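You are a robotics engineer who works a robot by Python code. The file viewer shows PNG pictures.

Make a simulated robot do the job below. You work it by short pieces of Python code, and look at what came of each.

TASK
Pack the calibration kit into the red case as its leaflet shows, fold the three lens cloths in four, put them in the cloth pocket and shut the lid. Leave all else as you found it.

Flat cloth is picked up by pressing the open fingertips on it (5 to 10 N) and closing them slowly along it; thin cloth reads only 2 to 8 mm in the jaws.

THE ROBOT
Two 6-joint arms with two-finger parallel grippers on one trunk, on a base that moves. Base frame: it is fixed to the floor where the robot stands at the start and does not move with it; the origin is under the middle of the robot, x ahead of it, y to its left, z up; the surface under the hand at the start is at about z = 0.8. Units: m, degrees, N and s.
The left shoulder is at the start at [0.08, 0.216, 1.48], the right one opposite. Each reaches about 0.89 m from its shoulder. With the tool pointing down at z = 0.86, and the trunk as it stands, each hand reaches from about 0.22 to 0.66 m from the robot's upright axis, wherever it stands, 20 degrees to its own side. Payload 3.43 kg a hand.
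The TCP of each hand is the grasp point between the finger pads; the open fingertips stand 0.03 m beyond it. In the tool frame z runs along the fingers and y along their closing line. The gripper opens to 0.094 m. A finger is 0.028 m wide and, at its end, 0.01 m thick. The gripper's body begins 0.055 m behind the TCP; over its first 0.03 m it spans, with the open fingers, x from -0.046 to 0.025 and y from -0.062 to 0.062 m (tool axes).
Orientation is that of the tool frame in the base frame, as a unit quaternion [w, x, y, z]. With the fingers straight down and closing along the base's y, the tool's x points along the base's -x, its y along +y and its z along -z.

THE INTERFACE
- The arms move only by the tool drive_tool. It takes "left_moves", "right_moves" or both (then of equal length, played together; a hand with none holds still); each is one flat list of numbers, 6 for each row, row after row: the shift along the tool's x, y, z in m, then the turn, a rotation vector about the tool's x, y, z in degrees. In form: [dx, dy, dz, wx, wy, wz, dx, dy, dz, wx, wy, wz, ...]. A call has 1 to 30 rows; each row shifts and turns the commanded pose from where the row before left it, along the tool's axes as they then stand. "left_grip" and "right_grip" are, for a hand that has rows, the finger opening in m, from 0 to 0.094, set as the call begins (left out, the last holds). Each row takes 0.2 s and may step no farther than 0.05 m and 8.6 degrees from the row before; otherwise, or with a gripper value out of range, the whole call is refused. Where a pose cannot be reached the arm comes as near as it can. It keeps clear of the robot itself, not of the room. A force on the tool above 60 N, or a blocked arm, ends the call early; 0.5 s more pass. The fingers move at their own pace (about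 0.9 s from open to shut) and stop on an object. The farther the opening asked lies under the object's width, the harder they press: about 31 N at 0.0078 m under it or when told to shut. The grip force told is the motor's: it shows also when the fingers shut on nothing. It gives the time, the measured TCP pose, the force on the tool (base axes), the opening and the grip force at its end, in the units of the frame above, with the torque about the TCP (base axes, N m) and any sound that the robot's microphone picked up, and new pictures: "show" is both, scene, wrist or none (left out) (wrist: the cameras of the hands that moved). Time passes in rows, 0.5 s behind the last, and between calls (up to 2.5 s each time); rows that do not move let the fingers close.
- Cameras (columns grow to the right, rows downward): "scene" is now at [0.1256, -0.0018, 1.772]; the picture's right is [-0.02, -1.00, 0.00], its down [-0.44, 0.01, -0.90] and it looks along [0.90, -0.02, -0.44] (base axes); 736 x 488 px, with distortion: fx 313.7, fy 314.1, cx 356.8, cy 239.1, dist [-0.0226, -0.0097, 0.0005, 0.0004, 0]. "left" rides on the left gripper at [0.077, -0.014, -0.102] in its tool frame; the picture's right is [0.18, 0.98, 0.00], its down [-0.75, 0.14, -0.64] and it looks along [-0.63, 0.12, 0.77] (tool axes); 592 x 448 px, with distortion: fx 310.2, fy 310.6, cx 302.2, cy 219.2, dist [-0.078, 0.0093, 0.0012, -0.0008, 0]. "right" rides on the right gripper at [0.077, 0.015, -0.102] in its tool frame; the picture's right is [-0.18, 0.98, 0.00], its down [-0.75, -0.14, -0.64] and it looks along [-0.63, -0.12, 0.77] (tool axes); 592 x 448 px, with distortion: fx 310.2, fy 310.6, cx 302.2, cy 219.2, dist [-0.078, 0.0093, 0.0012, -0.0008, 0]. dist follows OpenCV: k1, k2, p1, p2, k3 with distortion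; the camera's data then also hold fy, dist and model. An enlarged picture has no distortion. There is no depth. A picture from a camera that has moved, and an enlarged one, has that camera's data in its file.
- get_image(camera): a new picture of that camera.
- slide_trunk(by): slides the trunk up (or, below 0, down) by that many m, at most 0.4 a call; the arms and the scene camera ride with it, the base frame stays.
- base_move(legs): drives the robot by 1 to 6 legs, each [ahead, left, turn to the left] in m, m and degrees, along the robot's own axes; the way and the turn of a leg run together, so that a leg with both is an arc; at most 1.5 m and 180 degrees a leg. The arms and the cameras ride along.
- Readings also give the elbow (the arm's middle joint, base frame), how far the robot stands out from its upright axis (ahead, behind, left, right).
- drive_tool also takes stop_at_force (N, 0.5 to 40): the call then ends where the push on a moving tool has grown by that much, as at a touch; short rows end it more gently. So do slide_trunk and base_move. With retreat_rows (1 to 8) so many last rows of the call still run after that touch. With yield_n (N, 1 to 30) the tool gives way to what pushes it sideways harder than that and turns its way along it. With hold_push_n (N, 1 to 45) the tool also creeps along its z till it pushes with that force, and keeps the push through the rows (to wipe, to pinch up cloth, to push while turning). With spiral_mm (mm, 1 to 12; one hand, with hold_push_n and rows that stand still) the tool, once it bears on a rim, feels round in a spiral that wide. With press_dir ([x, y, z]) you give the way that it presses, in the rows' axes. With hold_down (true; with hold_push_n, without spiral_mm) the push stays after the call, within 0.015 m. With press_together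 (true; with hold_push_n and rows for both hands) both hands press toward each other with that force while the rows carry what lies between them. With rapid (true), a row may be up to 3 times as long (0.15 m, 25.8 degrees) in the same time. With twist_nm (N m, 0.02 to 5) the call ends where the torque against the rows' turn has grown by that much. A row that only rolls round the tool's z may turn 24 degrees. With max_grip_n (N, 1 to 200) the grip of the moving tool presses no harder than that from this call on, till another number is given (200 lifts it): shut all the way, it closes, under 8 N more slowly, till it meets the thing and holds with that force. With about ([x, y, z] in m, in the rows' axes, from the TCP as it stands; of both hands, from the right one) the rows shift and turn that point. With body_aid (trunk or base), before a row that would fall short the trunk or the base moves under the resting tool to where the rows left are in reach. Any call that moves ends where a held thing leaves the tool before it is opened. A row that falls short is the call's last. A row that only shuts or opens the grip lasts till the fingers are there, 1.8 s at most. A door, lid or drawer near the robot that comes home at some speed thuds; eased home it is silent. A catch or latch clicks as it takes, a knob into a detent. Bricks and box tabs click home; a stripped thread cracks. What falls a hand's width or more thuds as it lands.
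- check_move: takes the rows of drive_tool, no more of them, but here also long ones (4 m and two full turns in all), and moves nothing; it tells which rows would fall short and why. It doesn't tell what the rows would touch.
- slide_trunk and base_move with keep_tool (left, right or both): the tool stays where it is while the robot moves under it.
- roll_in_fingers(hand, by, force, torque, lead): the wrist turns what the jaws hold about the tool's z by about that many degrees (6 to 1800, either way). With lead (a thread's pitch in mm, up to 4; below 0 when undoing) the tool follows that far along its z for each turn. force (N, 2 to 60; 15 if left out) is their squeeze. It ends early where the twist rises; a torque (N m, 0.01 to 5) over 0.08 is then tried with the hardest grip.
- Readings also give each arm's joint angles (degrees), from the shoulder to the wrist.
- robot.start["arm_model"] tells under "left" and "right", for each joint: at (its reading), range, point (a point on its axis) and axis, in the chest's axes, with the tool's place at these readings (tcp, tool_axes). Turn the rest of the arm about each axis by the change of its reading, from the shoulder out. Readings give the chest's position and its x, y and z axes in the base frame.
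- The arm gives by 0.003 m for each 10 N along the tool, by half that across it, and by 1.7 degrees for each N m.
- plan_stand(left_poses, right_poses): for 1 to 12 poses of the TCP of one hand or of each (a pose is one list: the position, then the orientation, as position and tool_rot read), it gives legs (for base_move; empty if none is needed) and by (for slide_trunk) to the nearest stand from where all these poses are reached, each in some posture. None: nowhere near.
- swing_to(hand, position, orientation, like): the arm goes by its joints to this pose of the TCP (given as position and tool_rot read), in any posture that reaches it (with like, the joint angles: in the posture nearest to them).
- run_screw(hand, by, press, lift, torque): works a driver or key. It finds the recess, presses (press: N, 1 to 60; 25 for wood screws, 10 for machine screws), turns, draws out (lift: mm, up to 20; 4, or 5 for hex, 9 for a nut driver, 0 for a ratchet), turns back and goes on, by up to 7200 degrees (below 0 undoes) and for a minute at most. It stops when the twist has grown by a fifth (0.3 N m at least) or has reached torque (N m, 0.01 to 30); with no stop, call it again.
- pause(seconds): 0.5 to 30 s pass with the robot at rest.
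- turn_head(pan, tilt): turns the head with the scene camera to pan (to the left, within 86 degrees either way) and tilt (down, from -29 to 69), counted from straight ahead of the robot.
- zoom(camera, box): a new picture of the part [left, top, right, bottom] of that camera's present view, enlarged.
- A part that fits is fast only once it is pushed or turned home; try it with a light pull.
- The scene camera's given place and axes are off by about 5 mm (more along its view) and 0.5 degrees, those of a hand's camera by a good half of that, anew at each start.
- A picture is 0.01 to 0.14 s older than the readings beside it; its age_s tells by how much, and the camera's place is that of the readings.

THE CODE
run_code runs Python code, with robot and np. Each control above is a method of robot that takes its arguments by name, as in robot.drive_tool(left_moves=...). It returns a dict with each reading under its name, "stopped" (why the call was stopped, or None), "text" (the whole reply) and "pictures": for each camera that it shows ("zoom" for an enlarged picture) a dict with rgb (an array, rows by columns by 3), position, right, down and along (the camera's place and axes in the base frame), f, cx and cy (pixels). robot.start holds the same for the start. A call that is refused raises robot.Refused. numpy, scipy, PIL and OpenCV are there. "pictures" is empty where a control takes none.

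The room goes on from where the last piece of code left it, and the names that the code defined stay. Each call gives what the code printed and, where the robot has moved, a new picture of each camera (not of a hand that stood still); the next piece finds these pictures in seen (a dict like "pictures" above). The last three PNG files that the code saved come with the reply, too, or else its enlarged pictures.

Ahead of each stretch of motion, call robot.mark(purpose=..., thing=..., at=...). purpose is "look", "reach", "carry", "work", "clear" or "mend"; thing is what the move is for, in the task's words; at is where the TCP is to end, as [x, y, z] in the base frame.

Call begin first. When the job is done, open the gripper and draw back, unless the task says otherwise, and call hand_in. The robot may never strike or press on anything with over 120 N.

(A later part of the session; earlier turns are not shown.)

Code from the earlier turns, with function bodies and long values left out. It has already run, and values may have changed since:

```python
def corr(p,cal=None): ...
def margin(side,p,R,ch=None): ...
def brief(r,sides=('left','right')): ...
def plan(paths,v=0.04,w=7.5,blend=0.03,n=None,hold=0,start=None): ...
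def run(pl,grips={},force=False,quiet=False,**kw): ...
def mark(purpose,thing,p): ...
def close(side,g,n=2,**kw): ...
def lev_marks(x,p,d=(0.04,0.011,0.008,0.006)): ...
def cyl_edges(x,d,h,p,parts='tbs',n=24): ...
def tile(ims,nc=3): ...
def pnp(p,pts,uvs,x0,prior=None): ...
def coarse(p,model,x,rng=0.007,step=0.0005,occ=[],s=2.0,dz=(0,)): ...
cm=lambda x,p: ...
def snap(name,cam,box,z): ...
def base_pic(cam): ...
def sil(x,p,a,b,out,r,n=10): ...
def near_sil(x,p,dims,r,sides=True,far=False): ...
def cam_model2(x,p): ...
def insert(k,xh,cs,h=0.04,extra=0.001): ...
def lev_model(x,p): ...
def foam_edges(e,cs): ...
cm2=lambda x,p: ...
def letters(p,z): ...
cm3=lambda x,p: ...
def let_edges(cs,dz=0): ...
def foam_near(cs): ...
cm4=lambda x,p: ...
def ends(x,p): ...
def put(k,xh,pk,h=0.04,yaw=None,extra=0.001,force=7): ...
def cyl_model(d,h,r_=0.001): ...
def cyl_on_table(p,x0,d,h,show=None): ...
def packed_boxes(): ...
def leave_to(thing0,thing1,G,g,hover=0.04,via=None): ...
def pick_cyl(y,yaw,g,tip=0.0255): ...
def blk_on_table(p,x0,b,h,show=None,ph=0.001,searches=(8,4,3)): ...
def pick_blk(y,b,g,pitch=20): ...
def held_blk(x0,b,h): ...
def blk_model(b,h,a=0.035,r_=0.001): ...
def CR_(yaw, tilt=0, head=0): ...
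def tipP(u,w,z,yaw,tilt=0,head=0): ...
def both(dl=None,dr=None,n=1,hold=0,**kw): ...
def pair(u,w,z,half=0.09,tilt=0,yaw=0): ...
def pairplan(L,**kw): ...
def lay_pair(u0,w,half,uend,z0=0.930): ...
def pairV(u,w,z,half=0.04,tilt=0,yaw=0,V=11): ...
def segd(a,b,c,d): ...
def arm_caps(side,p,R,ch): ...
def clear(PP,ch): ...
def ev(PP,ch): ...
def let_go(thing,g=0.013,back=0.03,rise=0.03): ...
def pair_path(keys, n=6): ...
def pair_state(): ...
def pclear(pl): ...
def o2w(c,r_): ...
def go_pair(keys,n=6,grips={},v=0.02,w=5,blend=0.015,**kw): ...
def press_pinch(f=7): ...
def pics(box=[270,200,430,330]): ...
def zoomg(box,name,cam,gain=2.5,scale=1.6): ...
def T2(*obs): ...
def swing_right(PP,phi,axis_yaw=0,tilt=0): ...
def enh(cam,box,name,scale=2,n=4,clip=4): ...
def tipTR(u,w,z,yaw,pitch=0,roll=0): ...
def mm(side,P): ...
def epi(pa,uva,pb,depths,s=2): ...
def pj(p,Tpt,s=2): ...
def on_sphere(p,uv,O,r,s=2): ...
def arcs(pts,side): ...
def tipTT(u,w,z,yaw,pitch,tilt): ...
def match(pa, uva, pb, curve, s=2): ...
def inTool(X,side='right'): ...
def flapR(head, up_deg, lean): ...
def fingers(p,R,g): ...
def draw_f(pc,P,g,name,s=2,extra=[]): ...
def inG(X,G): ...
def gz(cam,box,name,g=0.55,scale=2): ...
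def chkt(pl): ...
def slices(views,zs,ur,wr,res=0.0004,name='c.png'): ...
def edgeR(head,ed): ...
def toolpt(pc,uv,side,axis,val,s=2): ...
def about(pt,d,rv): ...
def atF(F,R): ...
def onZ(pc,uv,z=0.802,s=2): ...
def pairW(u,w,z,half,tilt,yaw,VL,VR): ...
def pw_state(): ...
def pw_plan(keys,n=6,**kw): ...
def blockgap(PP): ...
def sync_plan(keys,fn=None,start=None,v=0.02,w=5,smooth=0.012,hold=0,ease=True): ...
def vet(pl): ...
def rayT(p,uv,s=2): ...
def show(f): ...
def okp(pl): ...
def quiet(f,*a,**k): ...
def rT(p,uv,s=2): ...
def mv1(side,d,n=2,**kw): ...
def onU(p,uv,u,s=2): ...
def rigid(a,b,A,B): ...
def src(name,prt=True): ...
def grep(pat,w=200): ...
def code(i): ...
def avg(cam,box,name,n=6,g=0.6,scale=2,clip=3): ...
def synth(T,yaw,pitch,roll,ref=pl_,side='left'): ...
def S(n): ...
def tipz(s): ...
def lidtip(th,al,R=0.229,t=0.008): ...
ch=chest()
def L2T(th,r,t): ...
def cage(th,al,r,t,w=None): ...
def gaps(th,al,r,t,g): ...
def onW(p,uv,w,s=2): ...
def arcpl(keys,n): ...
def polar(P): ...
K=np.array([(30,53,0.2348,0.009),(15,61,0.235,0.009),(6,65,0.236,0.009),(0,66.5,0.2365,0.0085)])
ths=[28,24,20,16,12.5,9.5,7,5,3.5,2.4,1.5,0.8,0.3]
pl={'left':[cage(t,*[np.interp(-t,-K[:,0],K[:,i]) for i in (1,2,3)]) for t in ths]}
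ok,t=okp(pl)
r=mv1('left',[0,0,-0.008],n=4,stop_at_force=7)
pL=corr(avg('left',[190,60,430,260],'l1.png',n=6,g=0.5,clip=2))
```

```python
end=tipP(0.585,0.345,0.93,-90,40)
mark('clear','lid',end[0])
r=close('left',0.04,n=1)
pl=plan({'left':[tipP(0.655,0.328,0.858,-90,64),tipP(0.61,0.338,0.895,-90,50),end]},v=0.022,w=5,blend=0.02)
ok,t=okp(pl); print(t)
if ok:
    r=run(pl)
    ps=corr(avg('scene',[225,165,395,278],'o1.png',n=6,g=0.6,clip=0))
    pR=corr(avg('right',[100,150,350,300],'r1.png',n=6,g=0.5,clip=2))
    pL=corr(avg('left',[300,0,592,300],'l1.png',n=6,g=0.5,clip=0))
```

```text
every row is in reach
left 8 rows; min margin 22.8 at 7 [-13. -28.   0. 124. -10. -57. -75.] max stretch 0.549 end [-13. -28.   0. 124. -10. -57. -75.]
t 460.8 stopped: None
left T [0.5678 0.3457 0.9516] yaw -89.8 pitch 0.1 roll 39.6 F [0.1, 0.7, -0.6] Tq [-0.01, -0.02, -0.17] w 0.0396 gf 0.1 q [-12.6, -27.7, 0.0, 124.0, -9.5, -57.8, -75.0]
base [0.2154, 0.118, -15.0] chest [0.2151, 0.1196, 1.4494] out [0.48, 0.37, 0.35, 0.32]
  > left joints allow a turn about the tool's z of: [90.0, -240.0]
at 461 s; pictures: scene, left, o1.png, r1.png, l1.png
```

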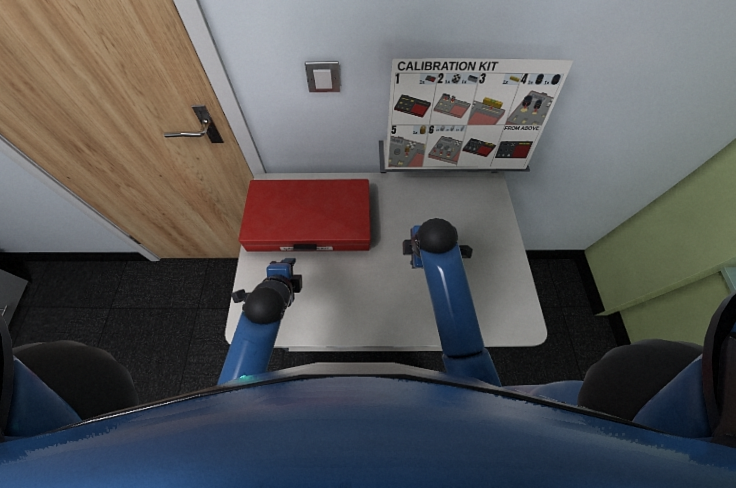

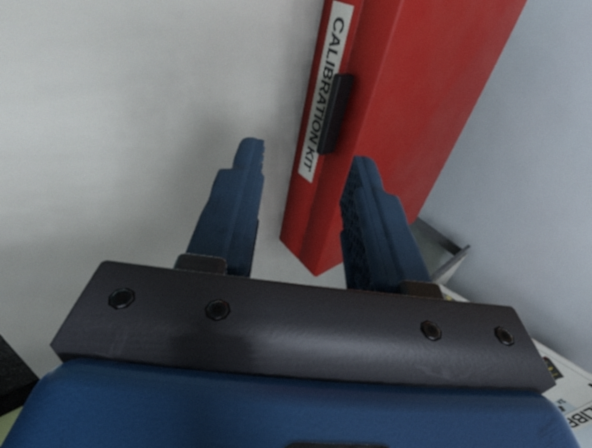

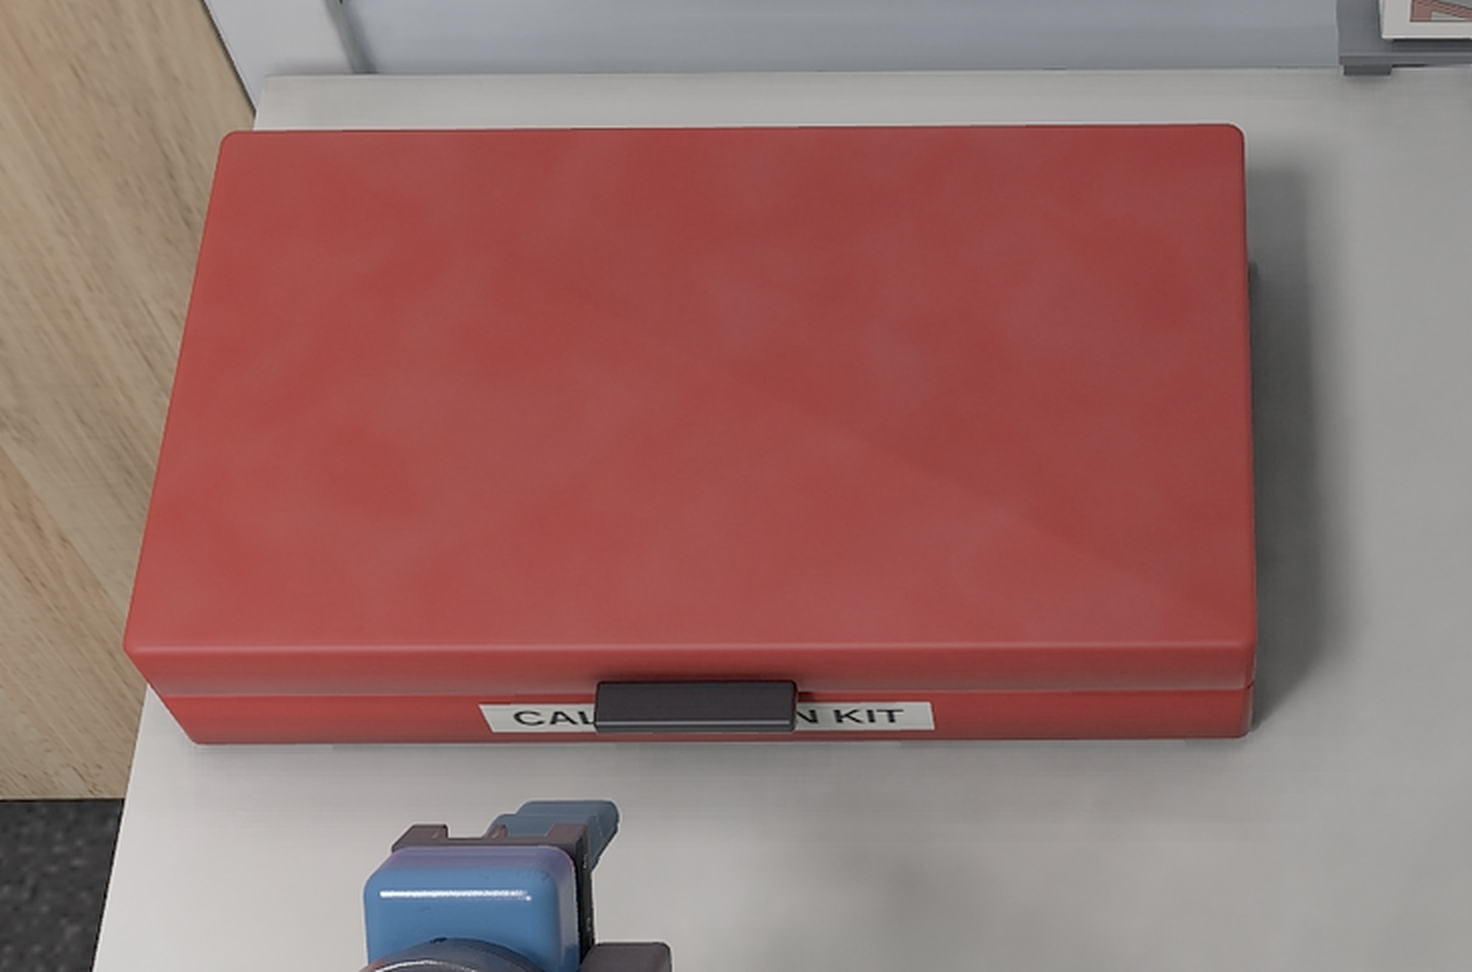

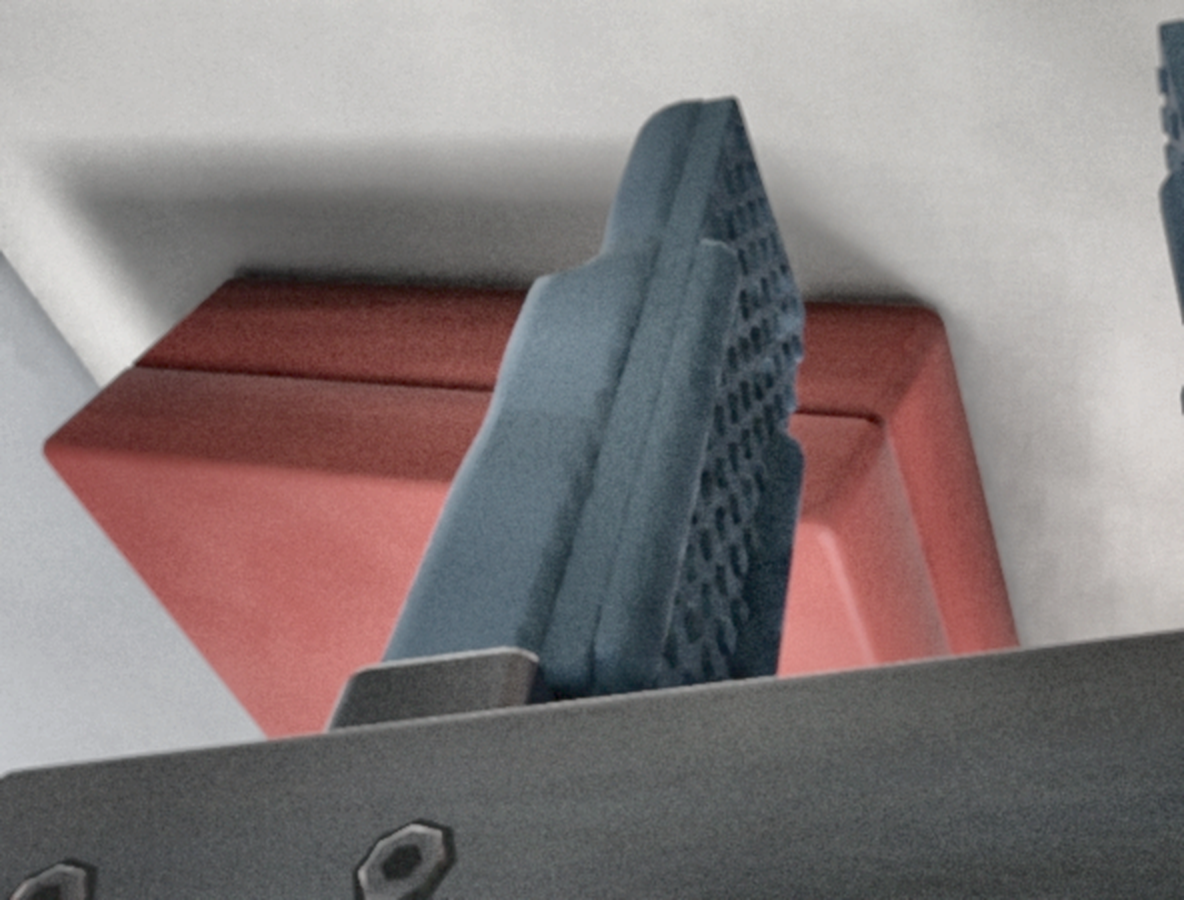

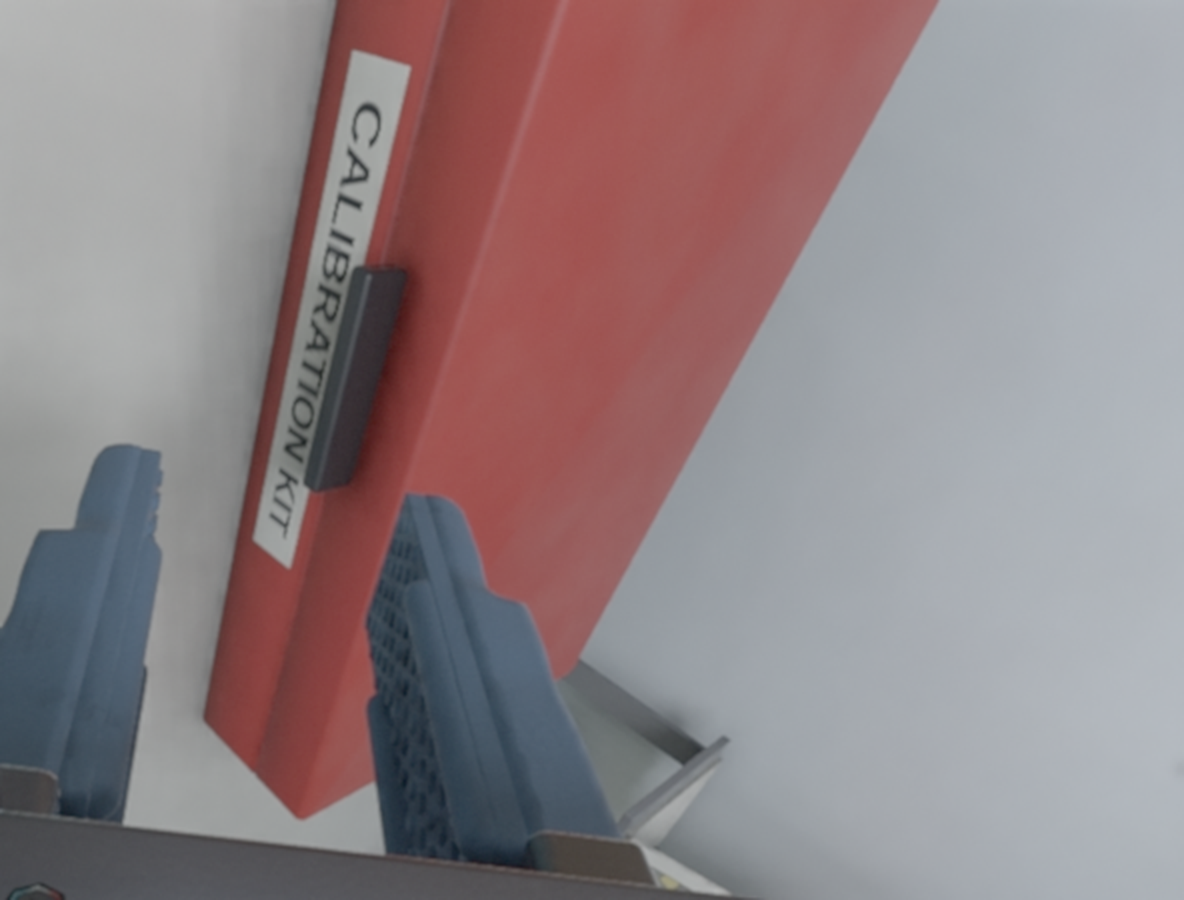

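Request:
hand_in()

```text
Handed in.
```

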